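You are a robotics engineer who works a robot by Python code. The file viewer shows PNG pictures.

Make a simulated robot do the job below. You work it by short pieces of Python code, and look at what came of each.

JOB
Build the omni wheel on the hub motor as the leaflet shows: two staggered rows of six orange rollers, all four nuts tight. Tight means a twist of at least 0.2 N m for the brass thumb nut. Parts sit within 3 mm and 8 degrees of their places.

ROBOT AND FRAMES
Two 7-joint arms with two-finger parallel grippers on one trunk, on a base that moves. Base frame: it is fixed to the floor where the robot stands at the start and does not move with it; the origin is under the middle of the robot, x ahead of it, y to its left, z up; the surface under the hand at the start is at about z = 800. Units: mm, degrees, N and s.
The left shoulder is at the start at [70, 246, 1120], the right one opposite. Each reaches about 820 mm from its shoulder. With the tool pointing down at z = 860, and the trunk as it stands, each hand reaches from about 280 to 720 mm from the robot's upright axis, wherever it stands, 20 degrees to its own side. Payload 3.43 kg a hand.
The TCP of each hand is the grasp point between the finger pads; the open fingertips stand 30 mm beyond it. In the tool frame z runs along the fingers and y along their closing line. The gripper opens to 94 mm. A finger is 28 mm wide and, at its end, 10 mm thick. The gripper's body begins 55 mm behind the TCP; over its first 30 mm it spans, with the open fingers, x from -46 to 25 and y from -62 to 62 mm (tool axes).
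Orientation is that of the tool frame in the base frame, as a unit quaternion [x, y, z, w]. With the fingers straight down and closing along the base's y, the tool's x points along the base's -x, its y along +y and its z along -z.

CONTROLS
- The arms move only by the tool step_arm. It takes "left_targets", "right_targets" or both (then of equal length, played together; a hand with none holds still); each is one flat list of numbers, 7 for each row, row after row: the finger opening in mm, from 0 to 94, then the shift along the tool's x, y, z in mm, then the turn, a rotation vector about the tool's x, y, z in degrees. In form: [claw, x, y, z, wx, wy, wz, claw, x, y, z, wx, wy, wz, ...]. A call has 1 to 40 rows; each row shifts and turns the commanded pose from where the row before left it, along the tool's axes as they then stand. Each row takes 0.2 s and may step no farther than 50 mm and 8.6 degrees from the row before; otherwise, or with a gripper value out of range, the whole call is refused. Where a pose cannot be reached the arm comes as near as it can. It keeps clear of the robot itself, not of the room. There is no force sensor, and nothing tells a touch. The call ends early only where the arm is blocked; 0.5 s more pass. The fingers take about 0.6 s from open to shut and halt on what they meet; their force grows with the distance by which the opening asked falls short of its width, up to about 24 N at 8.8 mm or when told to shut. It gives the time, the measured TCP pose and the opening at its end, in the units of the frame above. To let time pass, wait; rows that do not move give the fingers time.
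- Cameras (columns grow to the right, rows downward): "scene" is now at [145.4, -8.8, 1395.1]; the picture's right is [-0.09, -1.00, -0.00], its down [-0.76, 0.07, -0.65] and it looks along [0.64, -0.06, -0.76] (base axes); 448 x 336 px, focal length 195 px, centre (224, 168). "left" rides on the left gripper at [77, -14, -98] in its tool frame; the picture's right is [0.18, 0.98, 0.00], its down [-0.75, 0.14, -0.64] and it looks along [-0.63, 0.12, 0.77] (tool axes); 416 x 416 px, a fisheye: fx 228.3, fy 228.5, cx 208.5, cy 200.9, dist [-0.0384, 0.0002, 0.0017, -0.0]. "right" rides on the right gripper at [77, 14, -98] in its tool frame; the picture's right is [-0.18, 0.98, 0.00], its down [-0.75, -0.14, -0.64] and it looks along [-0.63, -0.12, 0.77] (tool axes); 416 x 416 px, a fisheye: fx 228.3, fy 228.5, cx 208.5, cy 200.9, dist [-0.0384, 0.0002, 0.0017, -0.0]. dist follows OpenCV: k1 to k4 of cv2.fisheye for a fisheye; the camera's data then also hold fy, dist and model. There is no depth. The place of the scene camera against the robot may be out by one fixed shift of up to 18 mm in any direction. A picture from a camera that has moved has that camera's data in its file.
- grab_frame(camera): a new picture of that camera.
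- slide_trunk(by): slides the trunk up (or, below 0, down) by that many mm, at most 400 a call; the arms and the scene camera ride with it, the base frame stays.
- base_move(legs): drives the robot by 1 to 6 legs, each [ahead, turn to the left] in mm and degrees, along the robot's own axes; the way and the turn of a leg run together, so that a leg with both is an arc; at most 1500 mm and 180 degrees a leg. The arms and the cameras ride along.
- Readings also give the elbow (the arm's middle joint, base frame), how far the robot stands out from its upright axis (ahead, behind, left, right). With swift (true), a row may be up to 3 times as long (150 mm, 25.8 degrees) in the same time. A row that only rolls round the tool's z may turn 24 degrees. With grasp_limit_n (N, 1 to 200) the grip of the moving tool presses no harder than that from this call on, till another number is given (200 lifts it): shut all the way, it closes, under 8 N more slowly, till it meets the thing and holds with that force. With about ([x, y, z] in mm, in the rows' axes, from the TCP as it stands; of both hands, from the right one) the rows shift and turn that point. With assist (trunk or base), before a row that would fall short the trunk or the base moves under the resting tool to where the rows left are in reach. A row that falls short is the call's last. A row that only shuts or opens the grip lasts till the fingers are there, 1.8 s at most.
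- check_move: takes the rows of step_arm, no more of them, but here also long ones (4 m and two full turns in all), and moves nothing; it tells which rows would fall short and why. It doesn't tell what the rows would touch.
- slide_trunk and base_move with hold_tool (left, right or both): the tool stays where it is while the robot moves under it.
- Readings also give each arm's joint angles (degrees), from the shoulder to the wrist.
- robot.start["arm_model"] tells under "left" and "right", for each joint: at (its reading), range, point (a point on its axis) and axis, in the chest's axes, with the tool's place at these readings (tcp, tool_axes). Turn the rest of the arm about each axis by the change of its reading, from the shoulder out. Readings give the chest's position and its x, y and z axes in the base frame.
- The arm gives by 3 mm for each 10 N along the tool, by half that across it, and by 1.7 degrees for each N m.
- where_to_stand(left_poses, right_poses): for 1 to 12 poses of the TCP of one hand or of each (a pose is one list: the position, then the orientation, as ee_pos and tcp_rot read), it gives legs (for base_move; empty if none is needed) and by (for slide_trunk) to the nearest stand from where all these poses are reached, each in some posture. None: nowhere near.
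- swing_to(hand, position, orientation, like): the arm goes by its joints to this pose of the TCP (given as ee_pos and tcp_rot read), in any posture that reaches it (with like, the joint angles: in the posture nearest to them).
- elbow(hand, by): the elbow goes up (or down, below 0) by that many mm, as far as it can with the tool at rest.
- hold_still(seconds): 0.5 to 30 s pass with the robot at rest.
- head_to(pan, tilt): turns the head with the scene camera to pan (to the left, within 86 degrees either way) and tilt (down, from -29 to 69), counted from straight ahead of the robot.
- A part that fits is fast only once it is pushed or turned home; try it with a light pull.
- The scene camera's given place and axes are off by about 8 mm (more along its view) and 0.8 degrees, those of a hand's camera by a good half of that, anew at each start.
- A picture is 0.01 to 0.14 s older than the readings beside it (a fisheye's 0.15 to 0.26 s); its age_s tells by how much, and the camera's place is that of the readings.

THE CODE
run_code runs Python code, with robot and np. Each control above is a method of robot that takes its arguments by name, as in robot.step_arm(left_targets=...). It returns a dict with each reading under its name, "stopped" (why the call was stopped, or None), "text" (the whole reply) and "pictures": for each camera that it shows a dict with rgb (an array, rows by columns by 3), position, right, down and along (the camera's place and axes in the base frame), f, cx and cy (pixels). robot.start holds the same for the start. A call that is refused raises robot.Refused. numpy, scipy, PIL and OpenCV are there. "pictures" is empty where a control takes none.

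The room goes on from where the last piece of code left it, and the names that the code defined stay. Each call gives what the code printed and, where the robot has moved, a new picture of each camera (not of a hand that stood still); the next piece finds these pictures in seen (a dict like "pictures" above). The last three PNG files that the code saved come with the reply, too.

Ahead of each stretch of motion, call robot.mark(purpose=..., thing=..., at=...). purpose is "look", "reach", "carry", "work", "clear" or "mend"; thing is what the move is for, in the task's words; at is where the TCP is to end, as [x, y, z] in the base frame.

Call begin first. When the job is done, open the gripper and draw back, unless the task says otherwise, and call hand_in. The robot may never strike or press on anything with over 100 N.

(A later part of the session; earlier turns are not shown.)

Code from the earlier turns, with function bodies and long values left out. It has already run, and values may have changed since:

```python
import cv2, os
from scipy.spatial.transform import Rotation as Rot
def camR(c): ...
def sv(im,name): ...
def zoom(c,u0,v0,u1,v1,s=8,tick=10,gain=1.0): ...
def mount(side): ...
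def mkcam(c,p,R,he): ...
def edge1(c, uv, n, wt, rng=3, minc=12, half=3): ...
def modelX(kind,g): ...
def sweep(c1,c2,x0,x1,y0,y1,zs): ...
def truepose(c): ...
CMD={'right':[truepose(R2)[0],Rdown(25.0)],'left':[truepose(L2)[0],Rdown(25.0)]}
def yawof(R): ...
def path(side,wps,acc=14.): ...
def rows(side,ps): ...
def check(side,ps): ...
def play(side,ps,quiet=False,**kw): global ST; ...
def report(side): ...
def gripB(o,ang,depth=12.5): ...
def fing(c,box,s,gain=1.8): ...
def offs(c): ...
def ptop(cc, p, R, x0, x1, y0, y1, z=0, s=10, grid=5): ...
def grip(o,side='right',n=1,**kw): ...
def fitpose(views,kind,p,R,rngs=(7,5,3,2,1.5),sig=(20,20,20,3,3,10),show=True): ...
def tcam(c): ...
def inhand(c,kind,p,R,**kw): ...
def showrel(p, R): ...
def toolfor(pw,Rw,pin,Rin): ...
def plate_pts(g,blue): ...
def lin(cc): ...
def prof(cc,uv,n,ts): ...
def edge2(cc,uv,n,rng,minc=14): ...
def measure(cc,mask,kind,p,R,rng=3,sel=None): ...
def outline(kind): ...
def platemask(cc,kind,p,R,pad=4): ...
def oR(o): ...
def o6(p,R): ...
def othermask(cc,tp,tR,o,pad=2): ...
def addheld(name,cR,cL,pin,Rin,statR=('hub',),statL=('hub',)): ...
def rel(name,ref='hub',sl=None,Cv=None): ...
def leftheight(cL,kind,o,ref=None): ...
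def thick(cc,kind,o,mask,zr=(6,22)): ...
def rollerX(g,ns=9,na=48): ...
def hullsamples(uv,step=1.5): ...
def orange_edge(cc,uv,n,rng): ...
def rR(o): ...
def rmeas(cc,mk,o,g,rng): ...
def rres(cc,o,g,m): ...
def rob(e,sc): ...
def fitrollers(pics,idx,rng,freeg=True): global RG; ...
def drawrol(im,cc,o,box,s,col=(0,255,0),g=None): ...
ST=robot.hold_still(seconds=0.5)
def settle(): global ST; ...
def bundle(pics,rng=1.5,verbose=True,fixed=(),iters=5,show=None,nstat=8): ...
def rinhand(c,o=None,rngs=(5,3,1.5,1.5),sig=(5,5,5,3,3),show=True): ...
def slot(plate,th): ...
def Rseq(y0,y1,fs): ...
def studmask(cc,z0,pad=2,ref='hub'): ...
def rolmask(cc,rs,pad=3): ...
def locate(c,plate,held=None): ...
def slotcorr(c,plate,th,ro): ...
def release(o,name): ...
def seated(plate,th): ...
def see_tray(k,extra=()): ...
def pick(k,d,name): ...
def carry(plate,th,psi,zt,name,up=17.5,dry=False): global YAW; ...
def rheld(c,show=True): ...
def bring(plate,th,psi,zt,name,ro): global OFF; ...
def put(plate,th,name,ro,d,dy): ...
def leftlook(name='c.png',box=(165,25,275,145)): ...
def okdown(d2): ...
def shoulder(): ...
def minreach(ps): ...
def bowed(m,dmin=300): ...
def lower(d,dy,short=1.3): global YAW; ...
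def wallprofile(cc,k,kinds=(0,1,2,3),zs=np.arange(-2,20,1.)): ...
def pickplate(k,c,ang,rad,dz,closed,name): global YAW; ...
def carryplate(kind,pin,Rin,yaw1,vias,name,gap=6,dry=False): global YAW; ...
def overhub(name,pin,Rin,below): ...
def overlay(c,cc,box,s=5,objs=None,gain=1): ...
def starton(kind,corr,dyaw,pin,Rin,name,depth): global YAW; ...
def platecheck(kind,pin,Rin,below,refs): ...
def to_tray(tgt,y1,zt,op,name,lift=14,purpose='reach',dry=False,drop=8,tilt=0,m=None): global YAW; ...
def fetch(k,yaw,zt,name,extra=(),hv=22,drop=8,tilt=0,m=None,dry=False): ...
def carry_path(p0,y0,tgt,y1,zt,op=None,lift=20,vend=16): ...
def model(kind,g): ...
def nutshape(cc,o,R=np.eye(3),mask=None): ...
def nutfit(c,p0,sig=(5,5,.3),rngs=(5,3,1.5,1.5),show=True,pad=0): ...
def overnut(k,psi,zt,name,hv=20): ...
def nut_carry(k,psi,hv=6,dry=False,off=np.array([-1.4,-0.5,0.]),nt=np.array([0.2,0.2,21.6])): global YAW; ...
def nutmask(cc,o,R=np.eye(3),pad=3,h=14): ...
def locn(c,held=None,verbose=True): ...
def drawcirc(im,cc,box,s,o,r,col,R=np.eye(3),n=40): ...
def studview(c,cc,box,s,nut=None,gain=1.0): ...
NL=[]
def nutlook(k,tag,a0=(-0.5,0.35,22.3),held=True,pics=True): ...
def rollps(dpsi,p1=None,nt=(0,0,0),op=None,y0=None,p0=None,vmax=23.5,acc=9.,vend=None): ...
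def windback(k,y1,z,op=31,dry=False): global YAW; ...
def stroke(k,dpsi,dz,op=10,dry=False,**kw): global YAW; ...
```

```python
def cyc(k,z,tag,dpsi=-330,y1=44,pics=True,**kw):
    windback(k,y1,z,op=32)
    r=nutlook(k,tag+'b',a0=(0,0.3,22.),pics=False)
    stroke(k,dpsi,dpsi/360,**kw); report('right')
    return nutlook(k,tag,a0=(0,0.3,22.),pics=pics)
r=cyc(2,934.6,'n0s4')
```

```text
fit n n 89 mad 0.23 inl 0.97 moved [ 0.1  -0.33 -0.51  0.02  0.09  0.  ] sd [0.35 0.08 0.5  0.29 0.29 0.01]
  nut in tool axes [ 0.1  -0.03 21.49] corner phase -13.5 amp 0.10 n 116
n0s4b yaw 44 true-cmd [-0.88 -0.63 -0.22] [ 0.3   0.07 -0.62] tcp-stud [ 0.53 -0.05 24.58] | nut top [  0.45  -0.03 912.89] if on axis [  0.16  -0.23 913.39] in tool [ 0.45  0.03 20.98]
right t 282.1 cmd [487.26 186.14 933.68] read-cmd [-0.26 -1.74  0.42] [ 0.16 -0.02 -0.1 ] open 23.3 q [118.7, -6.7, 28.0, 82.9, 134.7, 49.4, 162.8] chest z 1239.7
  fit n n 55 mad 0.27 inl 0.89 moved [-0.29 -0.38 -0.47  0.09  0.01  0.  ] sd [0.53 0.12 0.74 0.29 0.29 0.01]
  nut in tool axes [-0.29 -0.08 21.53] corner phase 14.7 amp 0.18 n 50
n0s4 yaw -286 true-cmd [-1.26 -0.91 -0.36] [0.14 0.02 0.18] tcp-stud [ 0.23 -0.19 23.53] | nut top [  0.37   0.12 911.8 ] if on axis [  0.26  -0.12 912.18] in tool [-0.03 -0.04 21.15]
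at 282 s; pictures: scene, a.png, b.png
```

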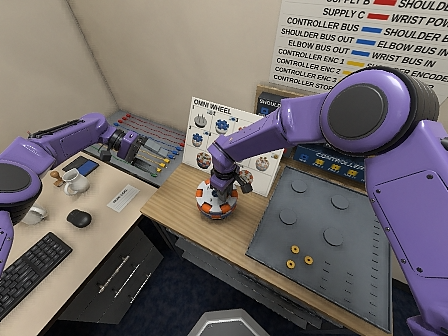

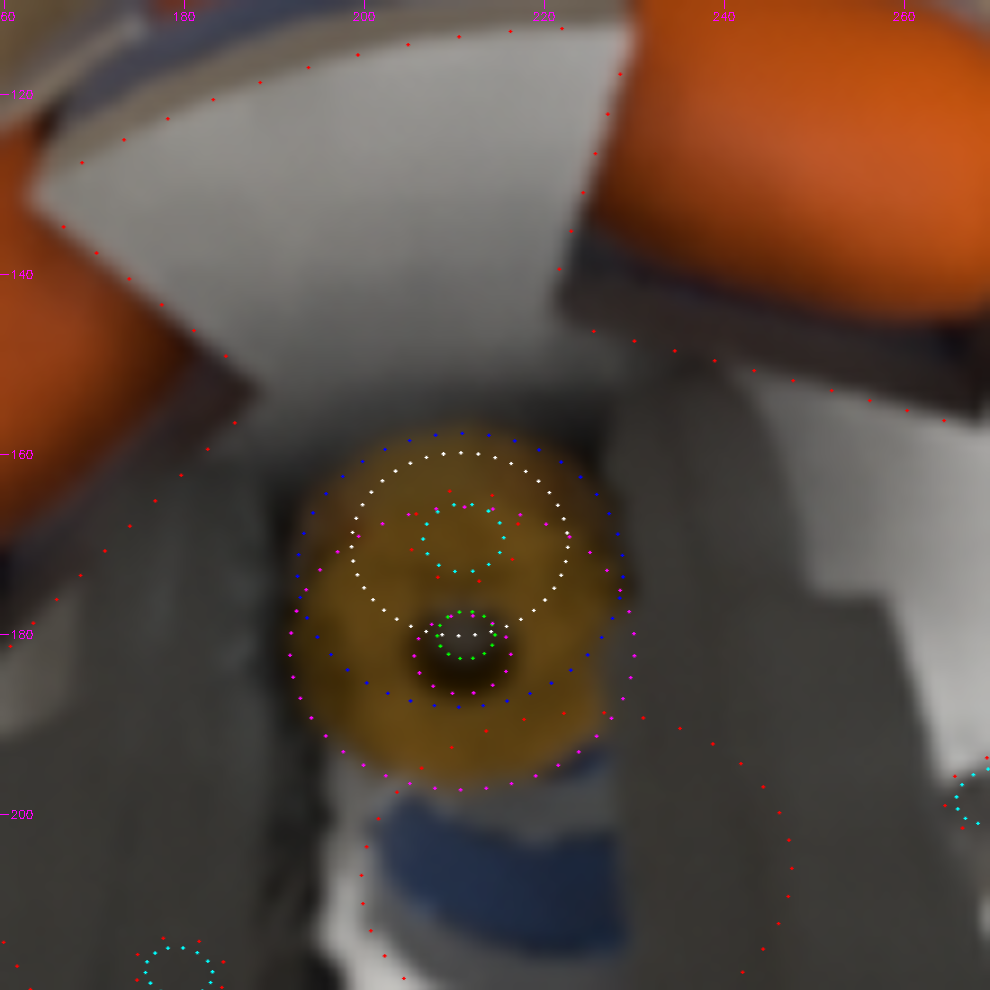

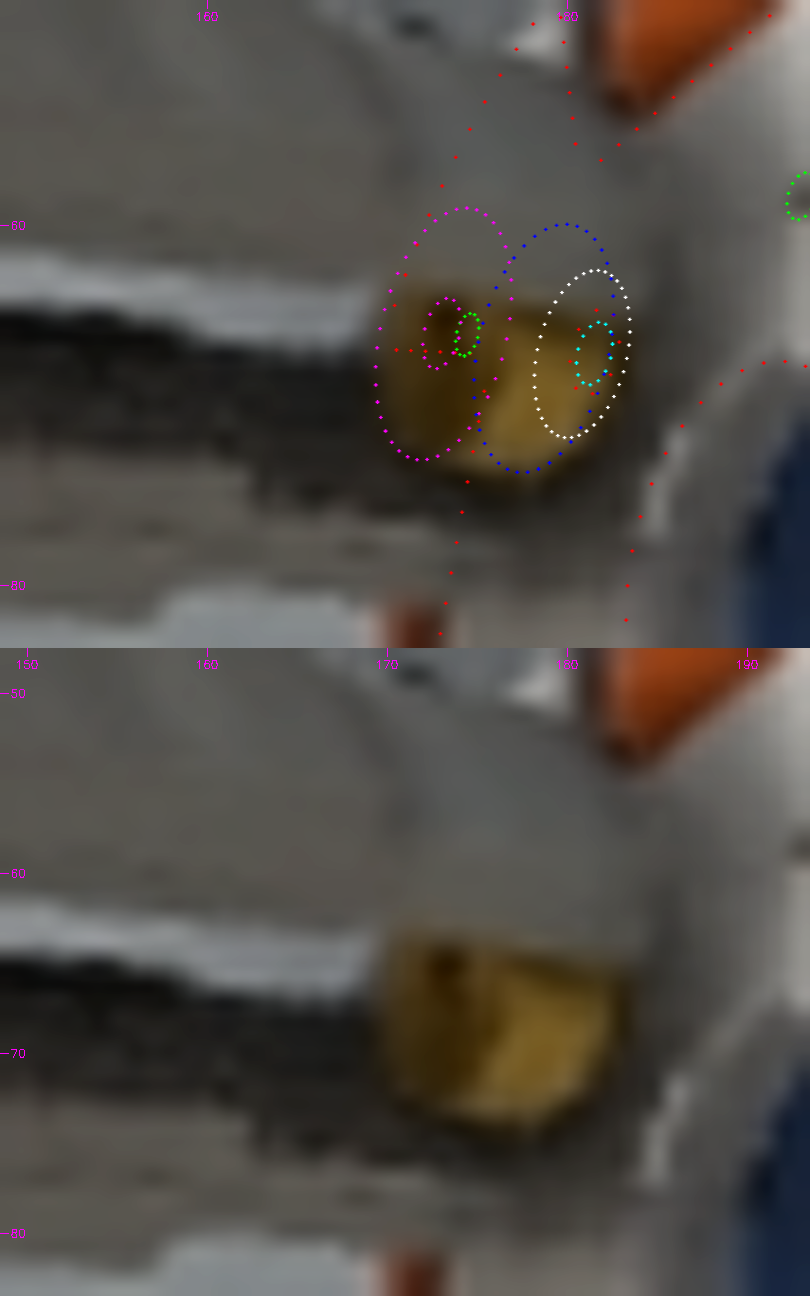

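```python
r=cyc(2,934.0,'n0s5',dpsi=-240,pics=True)
```

```text
fit n n 91 mad 0.30 inl 0.88 moved [ 0.54 -0.29 -1.03  0.1   0.04  0.  ] sd [0.37 0.09 0.52 0.29 0.29 0.01]
  nut in tool axes [ 0.54  0.01 20.97] corner phase -12.5 amp 0.11 n 119
n0s5b yaw 44 true-cmd [-1.03 -0.57 -0.47] [ 0.1  -0.08 -0.45] tcp-stud [ 0.38  0.02 23.73] | nut top [  0.01  -0.31 912.57] if on axis [  0.15  -0.22 912.33] in tool [ 0.38 -0.02 21.2 ]
right t 289.9 cmd [487.05 186.51 933.33] read-cmd [-0.05 -1.91  0.27] [-0.02 -0.11 -0.1 ] open 23.7 q [113.5, 1.0, 37.2, 82.8, 116.0, 55.9, 79.8] chest z 1240.1
  fit n n 61 mad 0.46 inl 0.80 moved [ 1.23 -0.19 -2.1   0.07 -0.11 -0.  ] sd [0.47 0.12 0.68 0.29 0.29 0.01]
  nut in tool axes [ 1.23  0.11 19.9 ] corner phase -12.9 amp 0.12 n 63
n0s5 yaw -196 true-cmd [-1.67 -0.93 -0.5 ] [-0.1  -0.05  0.5 ] tcp-stud [-0.39  0.16 23.03] | nut top [  0.79  -0.31 912.93] if on axis [  0.02   0.04 911.71] in tool [ 0.4  -0.03 21.12]
at 290 s; pictures: scene, right, a.png, b.png
```

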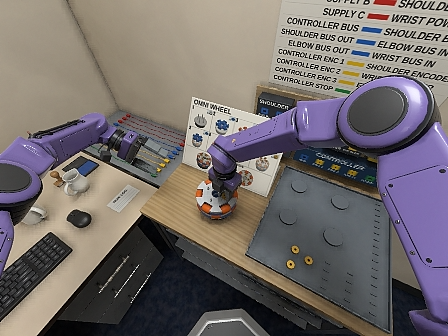

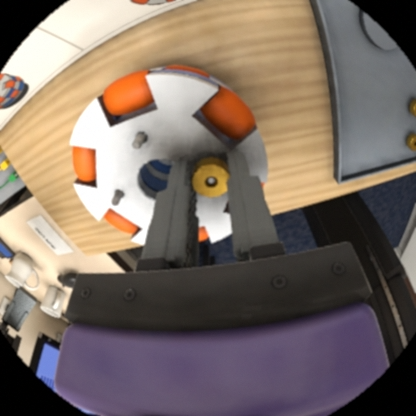

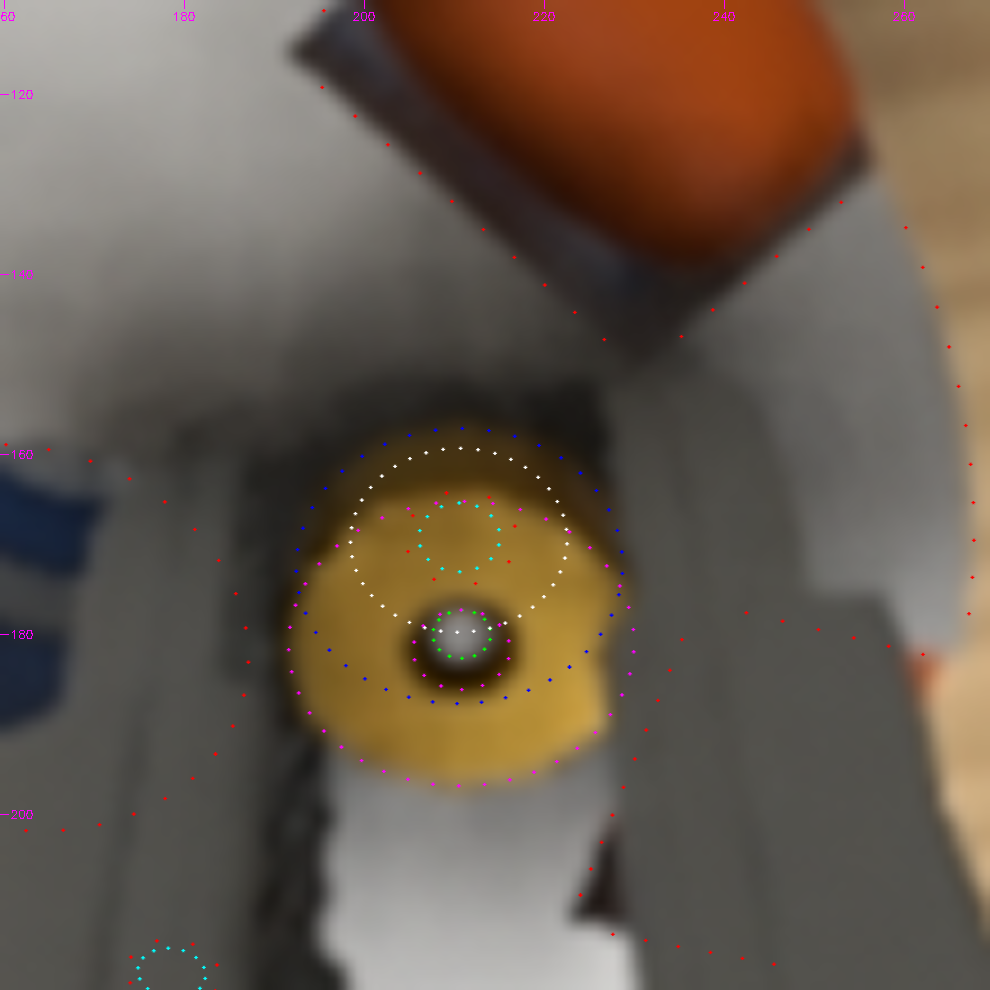

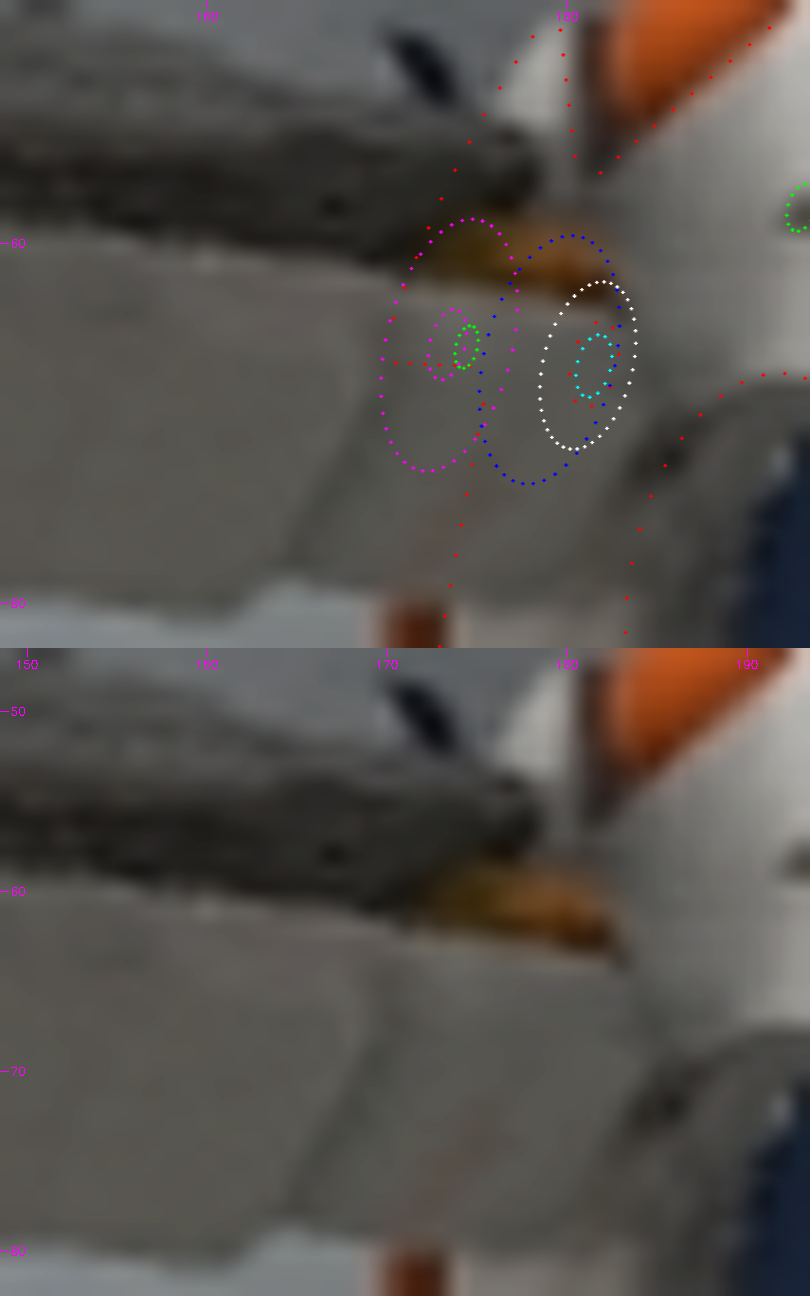

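```python
stroke(2,-90,-0.25); report('right'); r=nutlook(2,'n0s5c',a0=(0,0.1,21.3))
```

```text
right t 291.6 cmd [487.26 186.14 933.08] read-cmd [-1.86 -0.84 -0.18] [0.25 0.05 0.15] open 23.4 q [118.2, -6.0, 28.9, 82.9, 132.7, 49.9, 163.5] chest z 1240.2
  fit n n 55 mad 0.31 inl 0.85 moved [-0.38 -0.22  0.74  0.05  0.03 -0.  ] sd [0.48 0.12 0.7  0.29 0.29 0.01]
  nut in tool axes [-0.38 -0.12 22.04] corner phase 12.1 amp 0.09 n 51
n0s5c yaw -286 true-cmd [-1.55 -0.17 -0.29] [ 0.1  -0.06  0.8 ] tcp-stud [-0.06  0.55 22.99] | nut top [  0.17   0.92 910.75] if on axis [ -0.21   0.09 912.06] in tool [ 0.52  0.03 20.73]
at 292 s; pictures: scene, right, a.png, b.png
```

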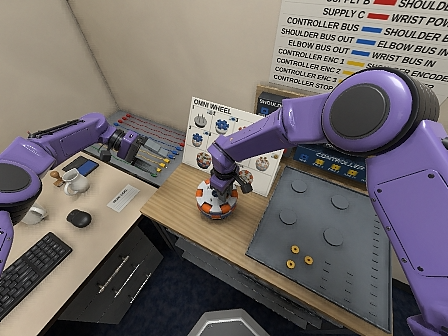

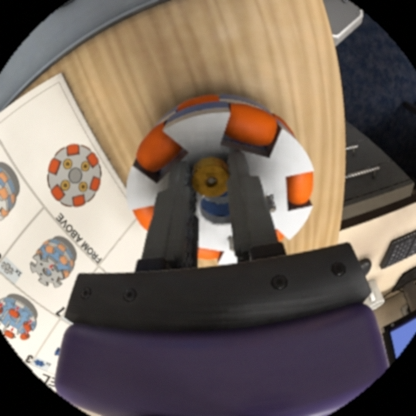

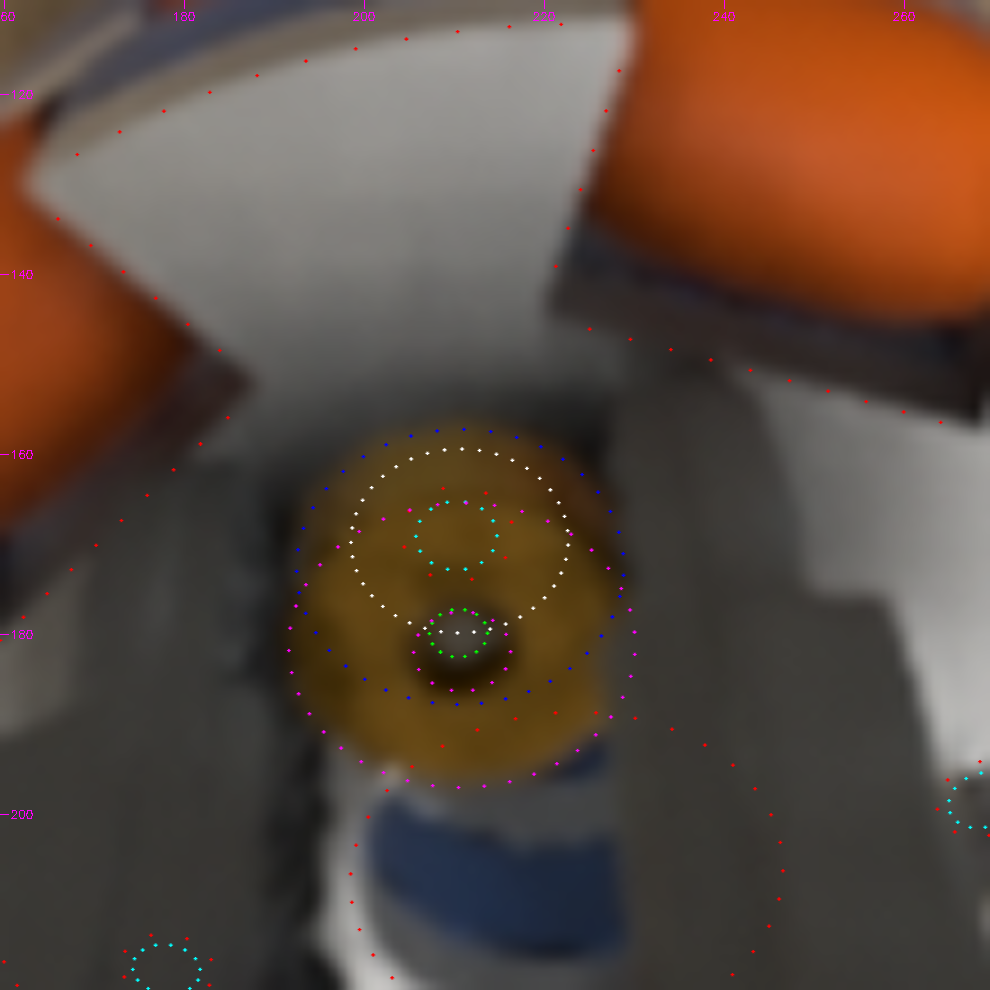

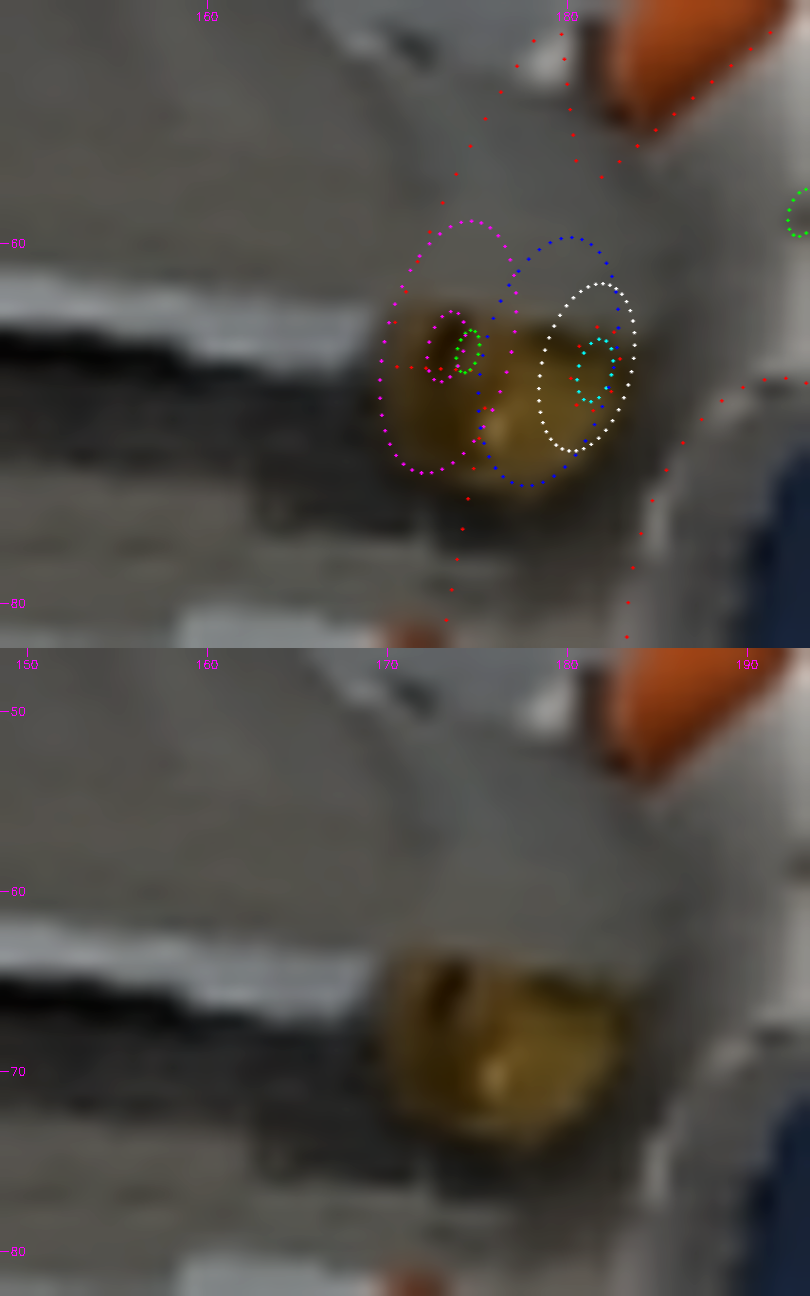

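```python
windback(2,-196,933.2,op=32); report('right'); r=nutlook(2,'n0b6',a0=(0,0.1,21.3))
```

```text
right t 293.6 cmd [487.05 186.51 933.2 ] read-cmd [-1.45 -1.01 -0.8 ] [-0.08  0.24 -0.33] open 31.5 q [112.7, 1.3, 37.6, 82.2, 115.3, 56.4, 79.8] chest z 1240.2
  fit n n 89 mad 0.43 inl 0.87 moved [ 0.58  0.05 -0.94  0.16 -0.12  0.  ] sd [0.37 0.08 0.52 0.29 0.29 0.01]
  nut in tool axes [ 0.58  0.15 20.36] corner phase -12.0 amp 0.12 n 120
n0b6 yaw -196 true-cmd [-1.82 -0.67 -1.05] [-0.26  0.24 -0.9 ] tcp-stud [-0.54  0.42 22.35] | nut top [ -0.12   0.02 911.79] if on axis [ -0.01  -0.03 911.96] in tool [ 0.69  0.17 20.19]
at 294 s; pictures: scene, right, a.png, b.png
```

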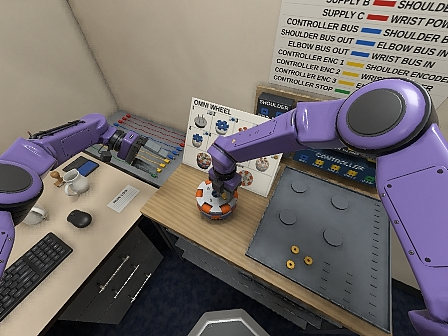

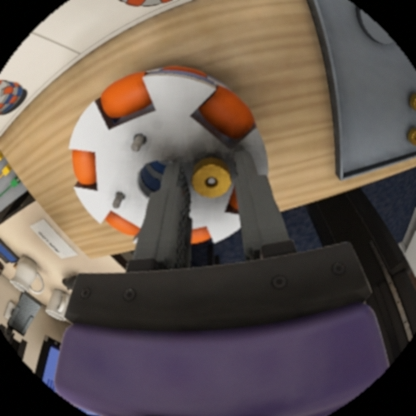

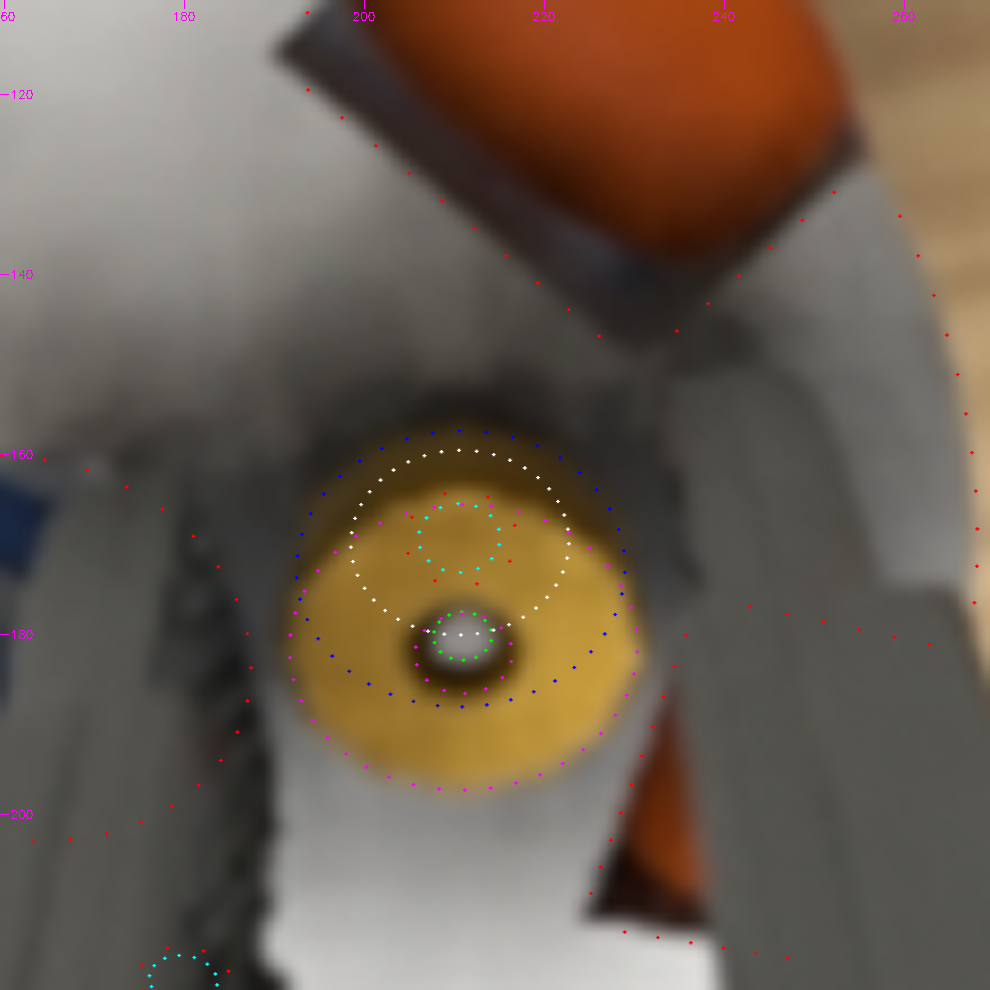

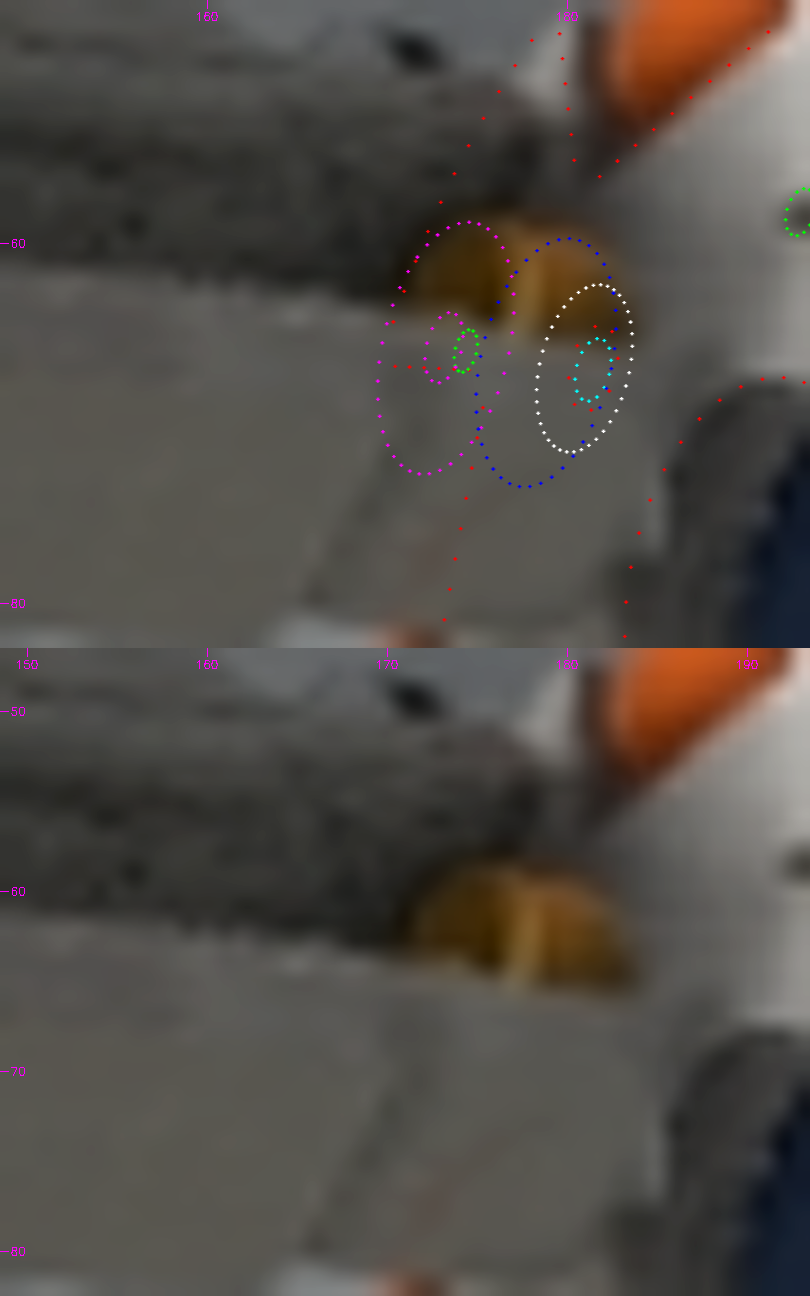

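```python
stroke(2,-45,-0.05,acc=8); report('right'); r=nutlook(2,'n0s6a',a0=(0.5,0.1,20.5))
```

```text
right t 295.9 cmd [487.23 186.37 933.15] read-cmd [-1.43 -1.57 -1.05] [0.   0.   0.23] open 23.4 q [115.2, -2.0, 33.6, 82.6, 122.8, 53.0, 122.4] chest z 1239.9
  fit n n 51 mad 0.29 inl 0.78 moved [ 1.3   0.29 -2.03  0.03 -0.11 -0.  ] sd [0.55 0.12 0.76 0.29 0.29 0.01]
  nut in tool axes [ 1.8   0.39 18.47] corner phase -10.7 amp 0.28 n 55
n0s6a yaw -241 true-cmd [-1.96 -0.04 -1.54] [-0.06  0.01  0.36] tcp-stud [-0.49  0.9  21.81] | nut top [  0.05  -0.88 913.14] if on axis [ -0.24  -0.09 911.93] in tool [ 0.97  0.25 19.68]
at 296 s; pictures: scene, right, a.png, b.png
```

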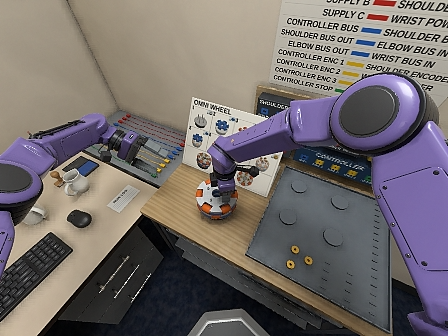

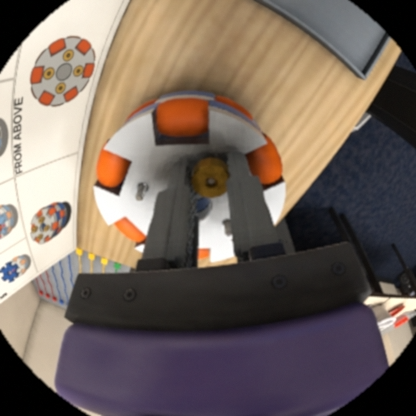

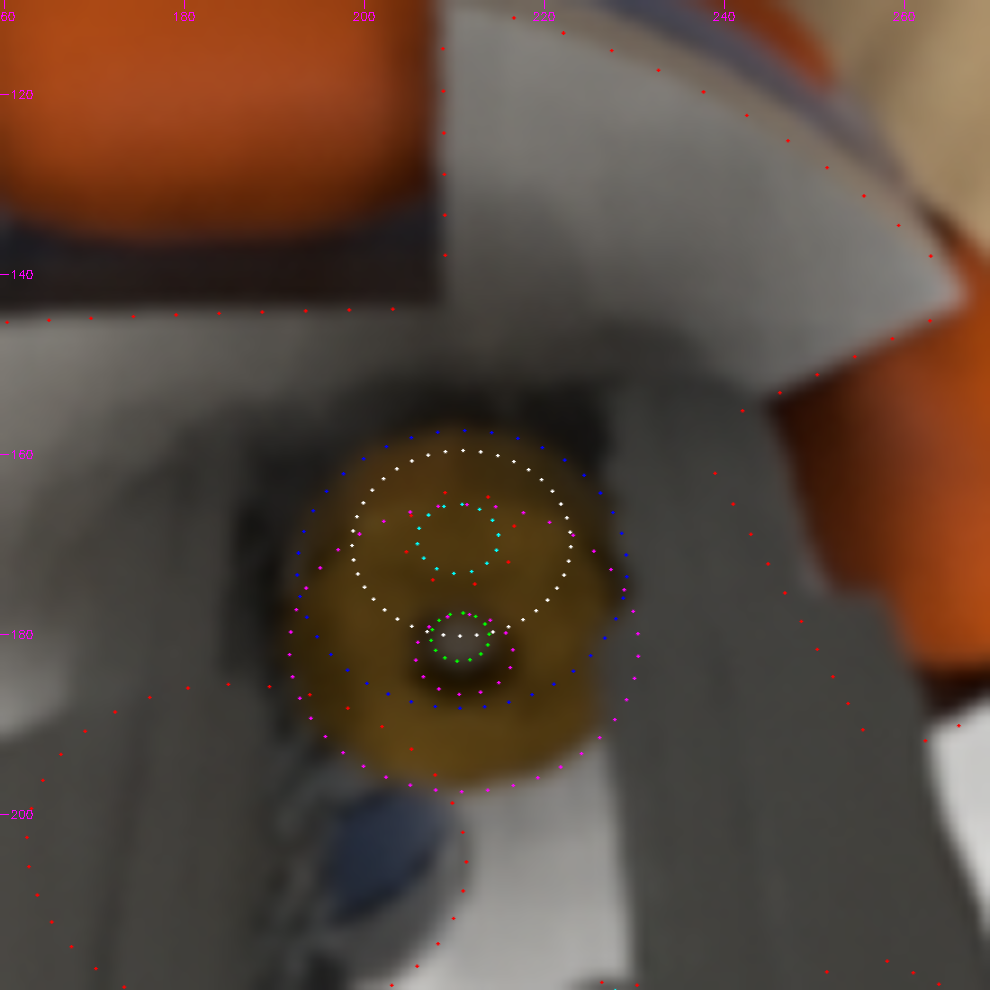

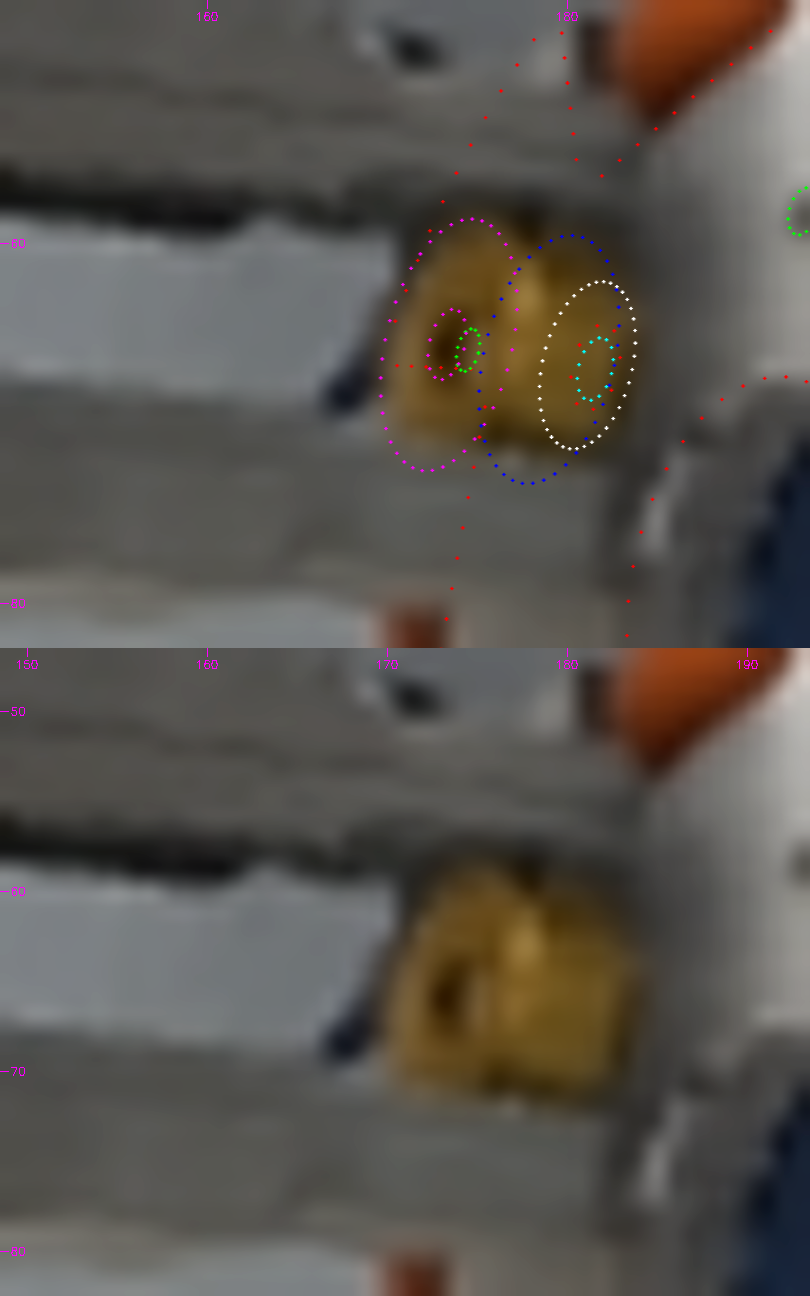

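```python
stroke(2,-40,0,acc=8); report('right'); r=nutlook(2,'n0s6b',a0=(0.5,0.1,20.))
ims=[zoom(x['c'],185,150,240,205,8,0,2.0) for x in NL[-8:]]
for im,x in zip(ims,NL[-8:]): cv2.putText(im,x['tag']+' %.0f'%x['yaw'],(5,20),0,0.6,(255,255,255),2)
sv(np.vstack([np.hstack(ims[:4]),np.hstack(ims[4:])]),'c.png')
```

```text
right t 297.3 cmd [487.26 186.17 933.15] read-cmd [-0.86 -0.77 -0.35] [ 0.   -0.    0.13] open 23.8 q [117.7, -5.9, 29.1, 82.5, 132.1, 50.3, 158.7] chest z 1239.6
  fit n n 54 mad 0.34 inl 0.85 moved [ 0.2   0.13  0.83  0.08 -0.02 -0.  ] sd [0.51 0.12 0.72 0.29 0.29 0.01]
  nut in tool axes [ 0.7   0.23 20.83] corner phase 4.2 amp 0.16 n 53
n0s6b yaw -281 true-cmd [-1.63  0.22 -0.57] [-0.04 -0.04  0.6 ] tcp-stud [-0.14  0.96 22.78] | nut top [ -0.48   0.3  911.75] if on axis [ -0.52   0.19 911.92] in tool [ 0.82  0.25 20.66]
at 297 s; pictures: scene, right, a.png, b.png, c.png
```

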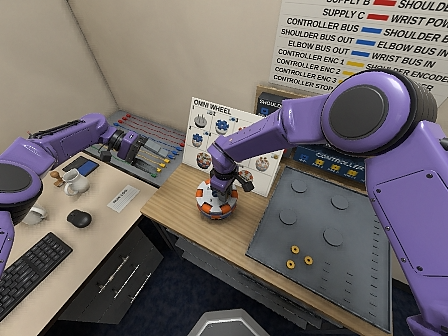

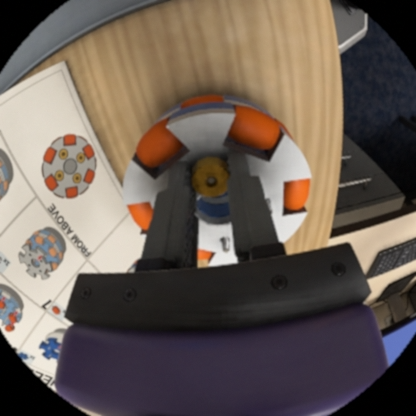

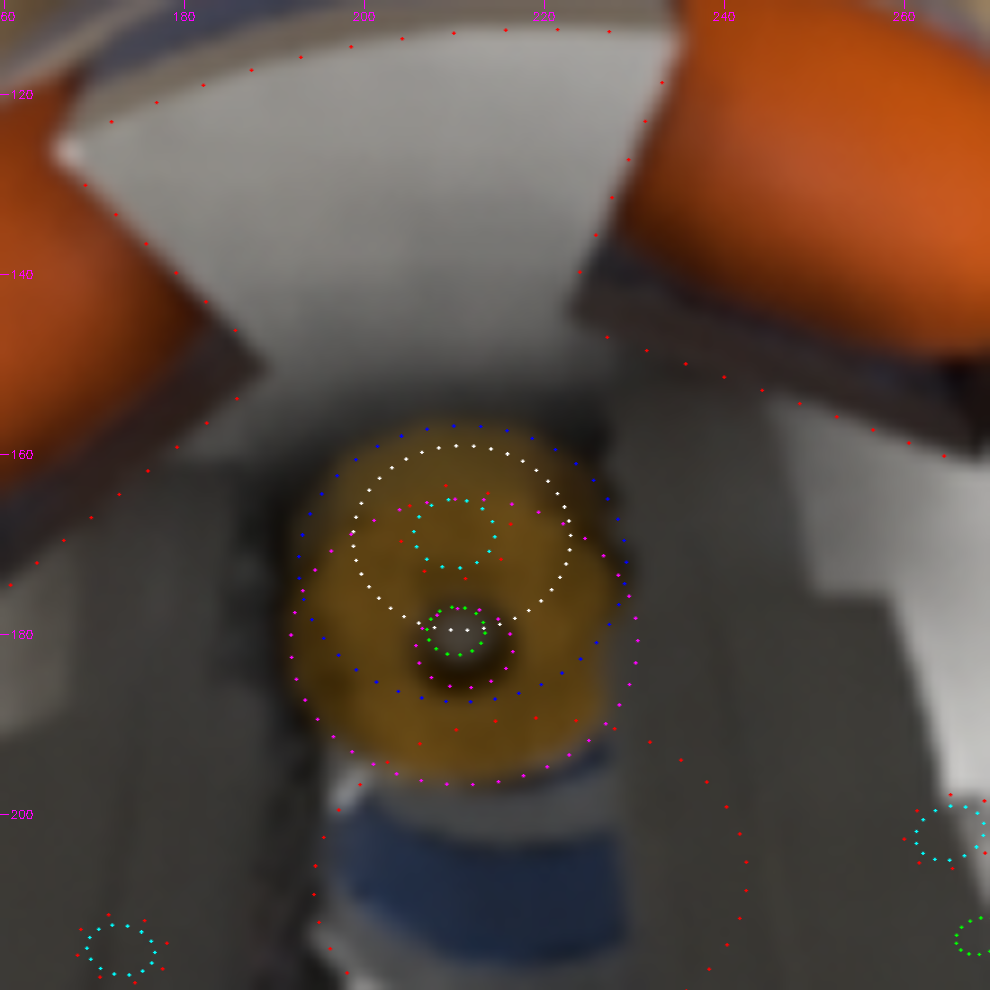

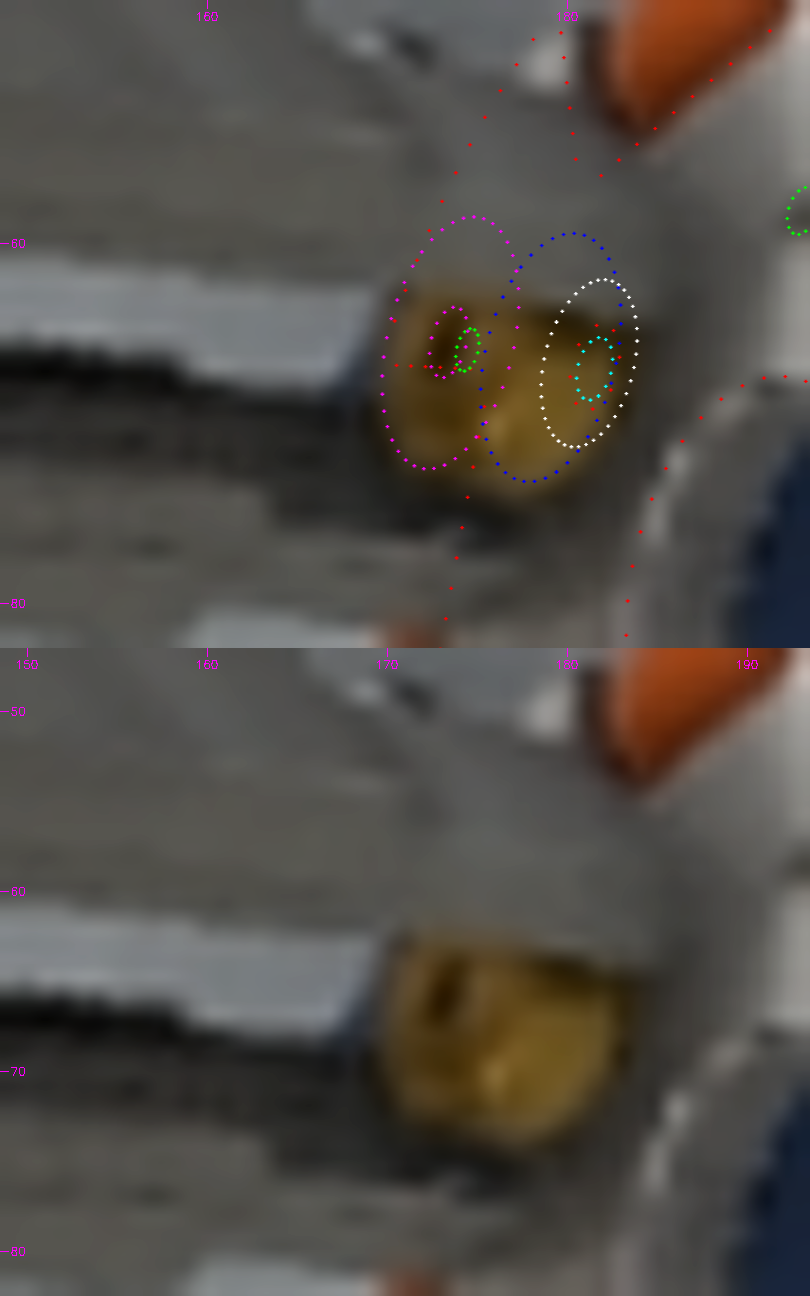

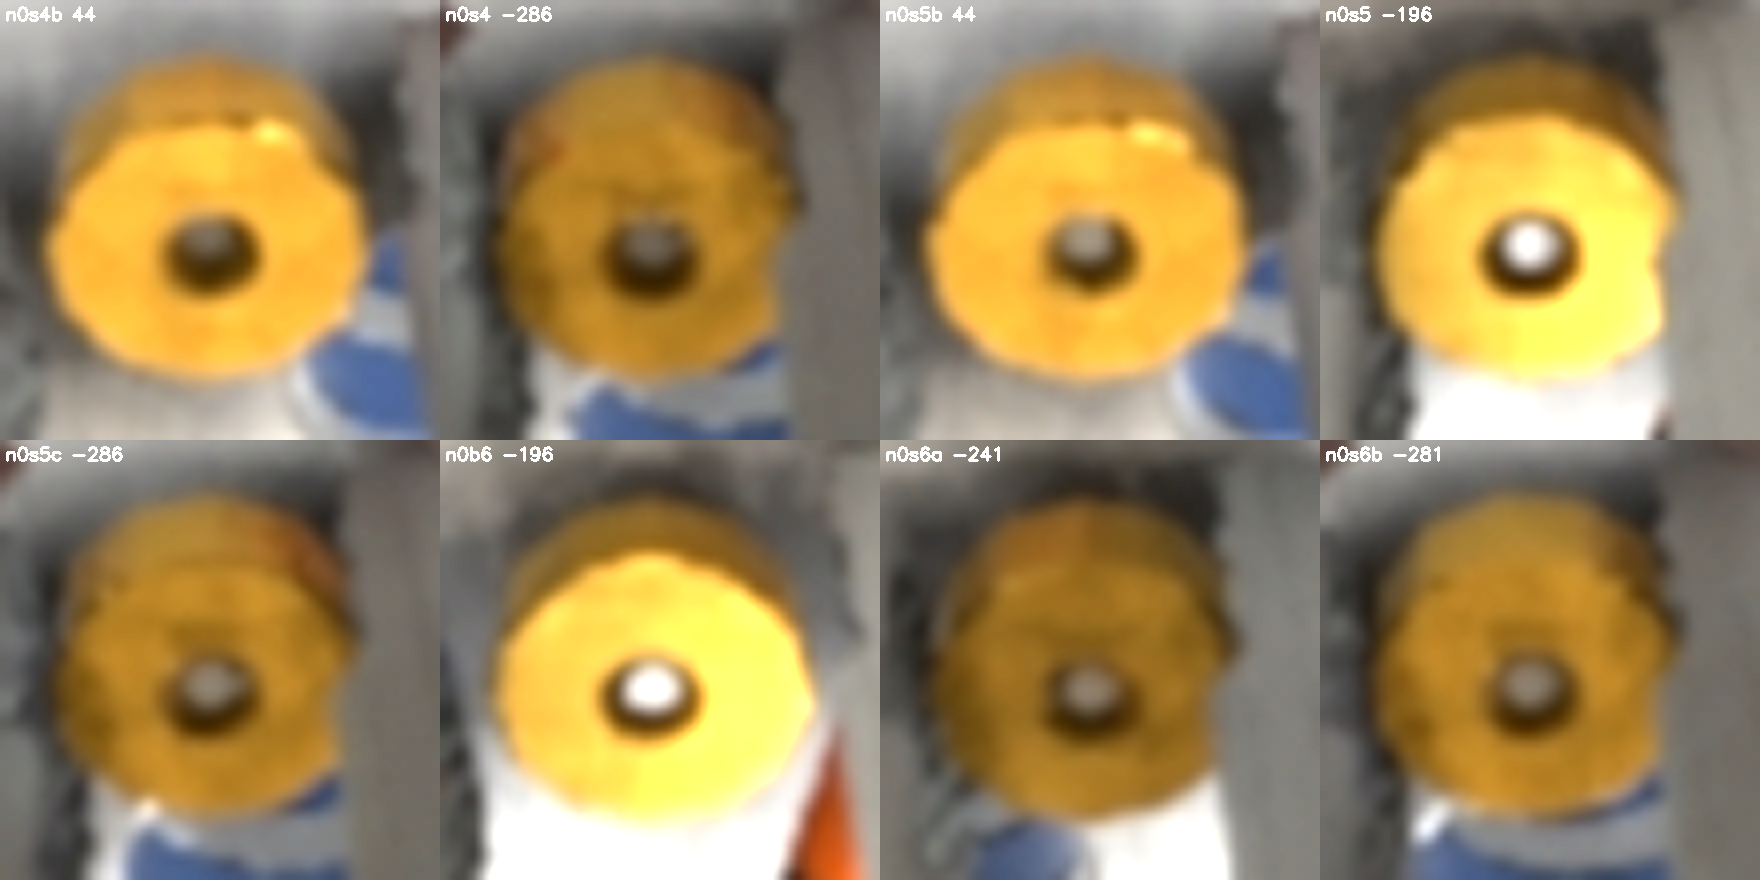

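```python
def lag():
    R=Rot.from_quat(ST['right_tcp_rot']); return np.degrees((R*CMD['right'][1].inv()).as_rotvec())[2]
for x in NL:
    c=x['c']; Rc=c['cmd'][1]
    m,Rm=mount('right'); Rcam=Rot.from_matrix(camR(c)@Rm.T)
    print(x['tag'],x['yaw'],'open',c['open'],'j7',c['q'][6],'lag read %.2f cam %.2f fit %.2f'%tuple(np.degrees((R*Rc.inv()).as_rotvec())[2] for R in (Rot.from_quat(c['tq']),Rcam,Rot.from_matrix(x['tR']))),'ph %.1f'%x['ph'])
for i in range(3):
    ST=robot.hold_still(seconds=0.5); print(ST['clock'],lag(),ST['right_joint angles'],ST['right_opening'])
r=nutlook(2,'n0s6c',a0=(0.5,0.1,20.),pics=False)
```

```text
n0on -61 open 23.4 j7 -54.0 lag read -0.18 cam -0.12 fit -0.27 ph 11.6
n0on2 -61 open 23.4 j7 -53.9 lag read -0.18 cam -0.15 fit -0.27 ph 13.1
n0on3 -61 open 23.4 j7 -53.7 lag read -0.18 cam -0.22 fit -0.24 ph 8.9
n0s1 -271 open 23.4 j7 146.3 lag read -0.30 cam -0.35 fit -0.32 ph -9.8
n0b1 59 open 32.8 j7 -171.8 lag read -0.08 cam -0.04 fit -0.48 ph -12.6
n0s2 -286 open 23.2 j7 161.1 lag read -0.10 cam -0.19 fit 0.24 ph -7.3
n0b2 44 open 32.3 j7 -156.7 lag read -0.06 cam -0.05 fit -0.58 ph -12.1
n0s3 -286 open 23.3 j7 161.5 lag read -0.26 cam -0.04 fit 0.30 ph 2.8
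n0s4b 44 open 32.3 j7 -156.5 lag read -0.21 cam -0.17 fit -0.62 ph -13.5
n0s4 -286 open 23.3 j7 162.8 lag read -0.10 cam -0.08 fit 0.18 ph 14.7
n0s5b 44 open 32.6 j7 -156.4 lag read -0.10 cam -0.09 fit -0.45 ph -12.5
n0s5 -196 open 23.7 j7 79.8 lag read -0.10 cam -0.05 fit 0.50 ph -12.9
n0s5c -286 open 23.4 j7 163.5 lag read 0.15 cam 0.29 fit 0.80 ph 12.1
n0b6 -196 open 31.5 j7 79.8 lag read -0.33 cam -0.40 fit -0.90 ph -12.0
n0s6a -241 open 23.4 j7 122.4 lag read 0.23 cam 0.15 fit 0.36 ph -10.7
n0s6b -281 open 23.8 j7 158.7 lag read 0.13 cam -0.03 fit 0.60 ph 4.2
297.8 -0.034271957976086835 [117.7, -5.9, 29.1, 82.5, 132.1, 50.3, 158.8] 23.8
298.3 -0.034271957976086835 [117.7, -5.9, 29.1, 82.5, 132.1, 50.3, 158.8] 23.8
298.8 -0.034271957976086835 [117.7, -5.9, 29.1, 82.5, 132.1, 50.3, 158.8] 23.8
  fit n n 55 mad 0.33 inl 0.87 moved [-0.35 -0.    1.55  0.09  0.03  0.  ] sd [0.5  0.13 0.71 0.29 0.29 0.01]
  nut in tool axes [ 0.15  0.1  21.55] corner phase 3.0 amp 0.18 n 53
n0s6c yaw -281 true-cmd [-1.59  0.26 -0.52] [-0.04 -0.02  0.08] tcp-stud [-0.09  1.   22.83] | nut top [ -0.21   0.85 911.08] if on axis [ -0.46   0.17 912.13] in tool [ 0.87  0.22 20.5 ]
at 299 s; pictures: scene
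```

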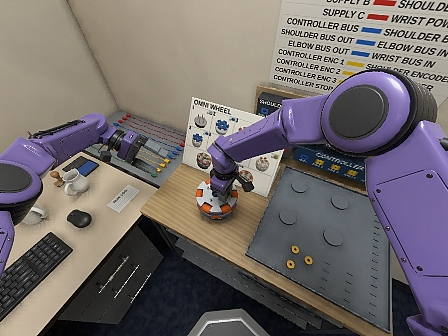

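```python
p0=CMD['right'][0].copy(); tgt=p0+[0,0,-6.5]
robot.mark(purpose='look',thing='brass thumb nut',at=np.round(tgt,1).tolist()); play('right',path('right',[(tgt,None,None,3)]),quiet=True); settle(); report('right')
r=nutlook(2,'n0push',a0=(0.5,0.1,20.),pics=True)
```

```text
right t 300.2 cmd [487.26 186.17 926.65] read-cmd [-1.06 -0.77  6.05] [ 0.31 -0.19 -0.2 ] open 23.8 q [117.5, -6.0, 29.1, 82.3, 132.0, 50.0, 159.2] chest z 1240.7
  fit n n 54 mad 0.31 inl 0.85 moved [ 0.35  0.12  0.68  0.12 -0.03 -0.  ] sd [0.49 0.12 0.7  0.29 0.29 0.01]
  nut in tool axes [ 0.85  0.22 20.68] corner phase 3.3 amp 0.10 n 52
n0push yaw -281 true-cmd [-1.64  0.23  5.83] [ 0.16 -0.26 -0.03] tcp-stud [-0.15  0.97 22.68] | nut top [ -0.43   0.24 911.8 ] if on axis [ -0.45   0.17 911.9 ] in tool [ 0.92  0.23 20.59]
at 300 s; pictures: scene, a.png, b.png
```

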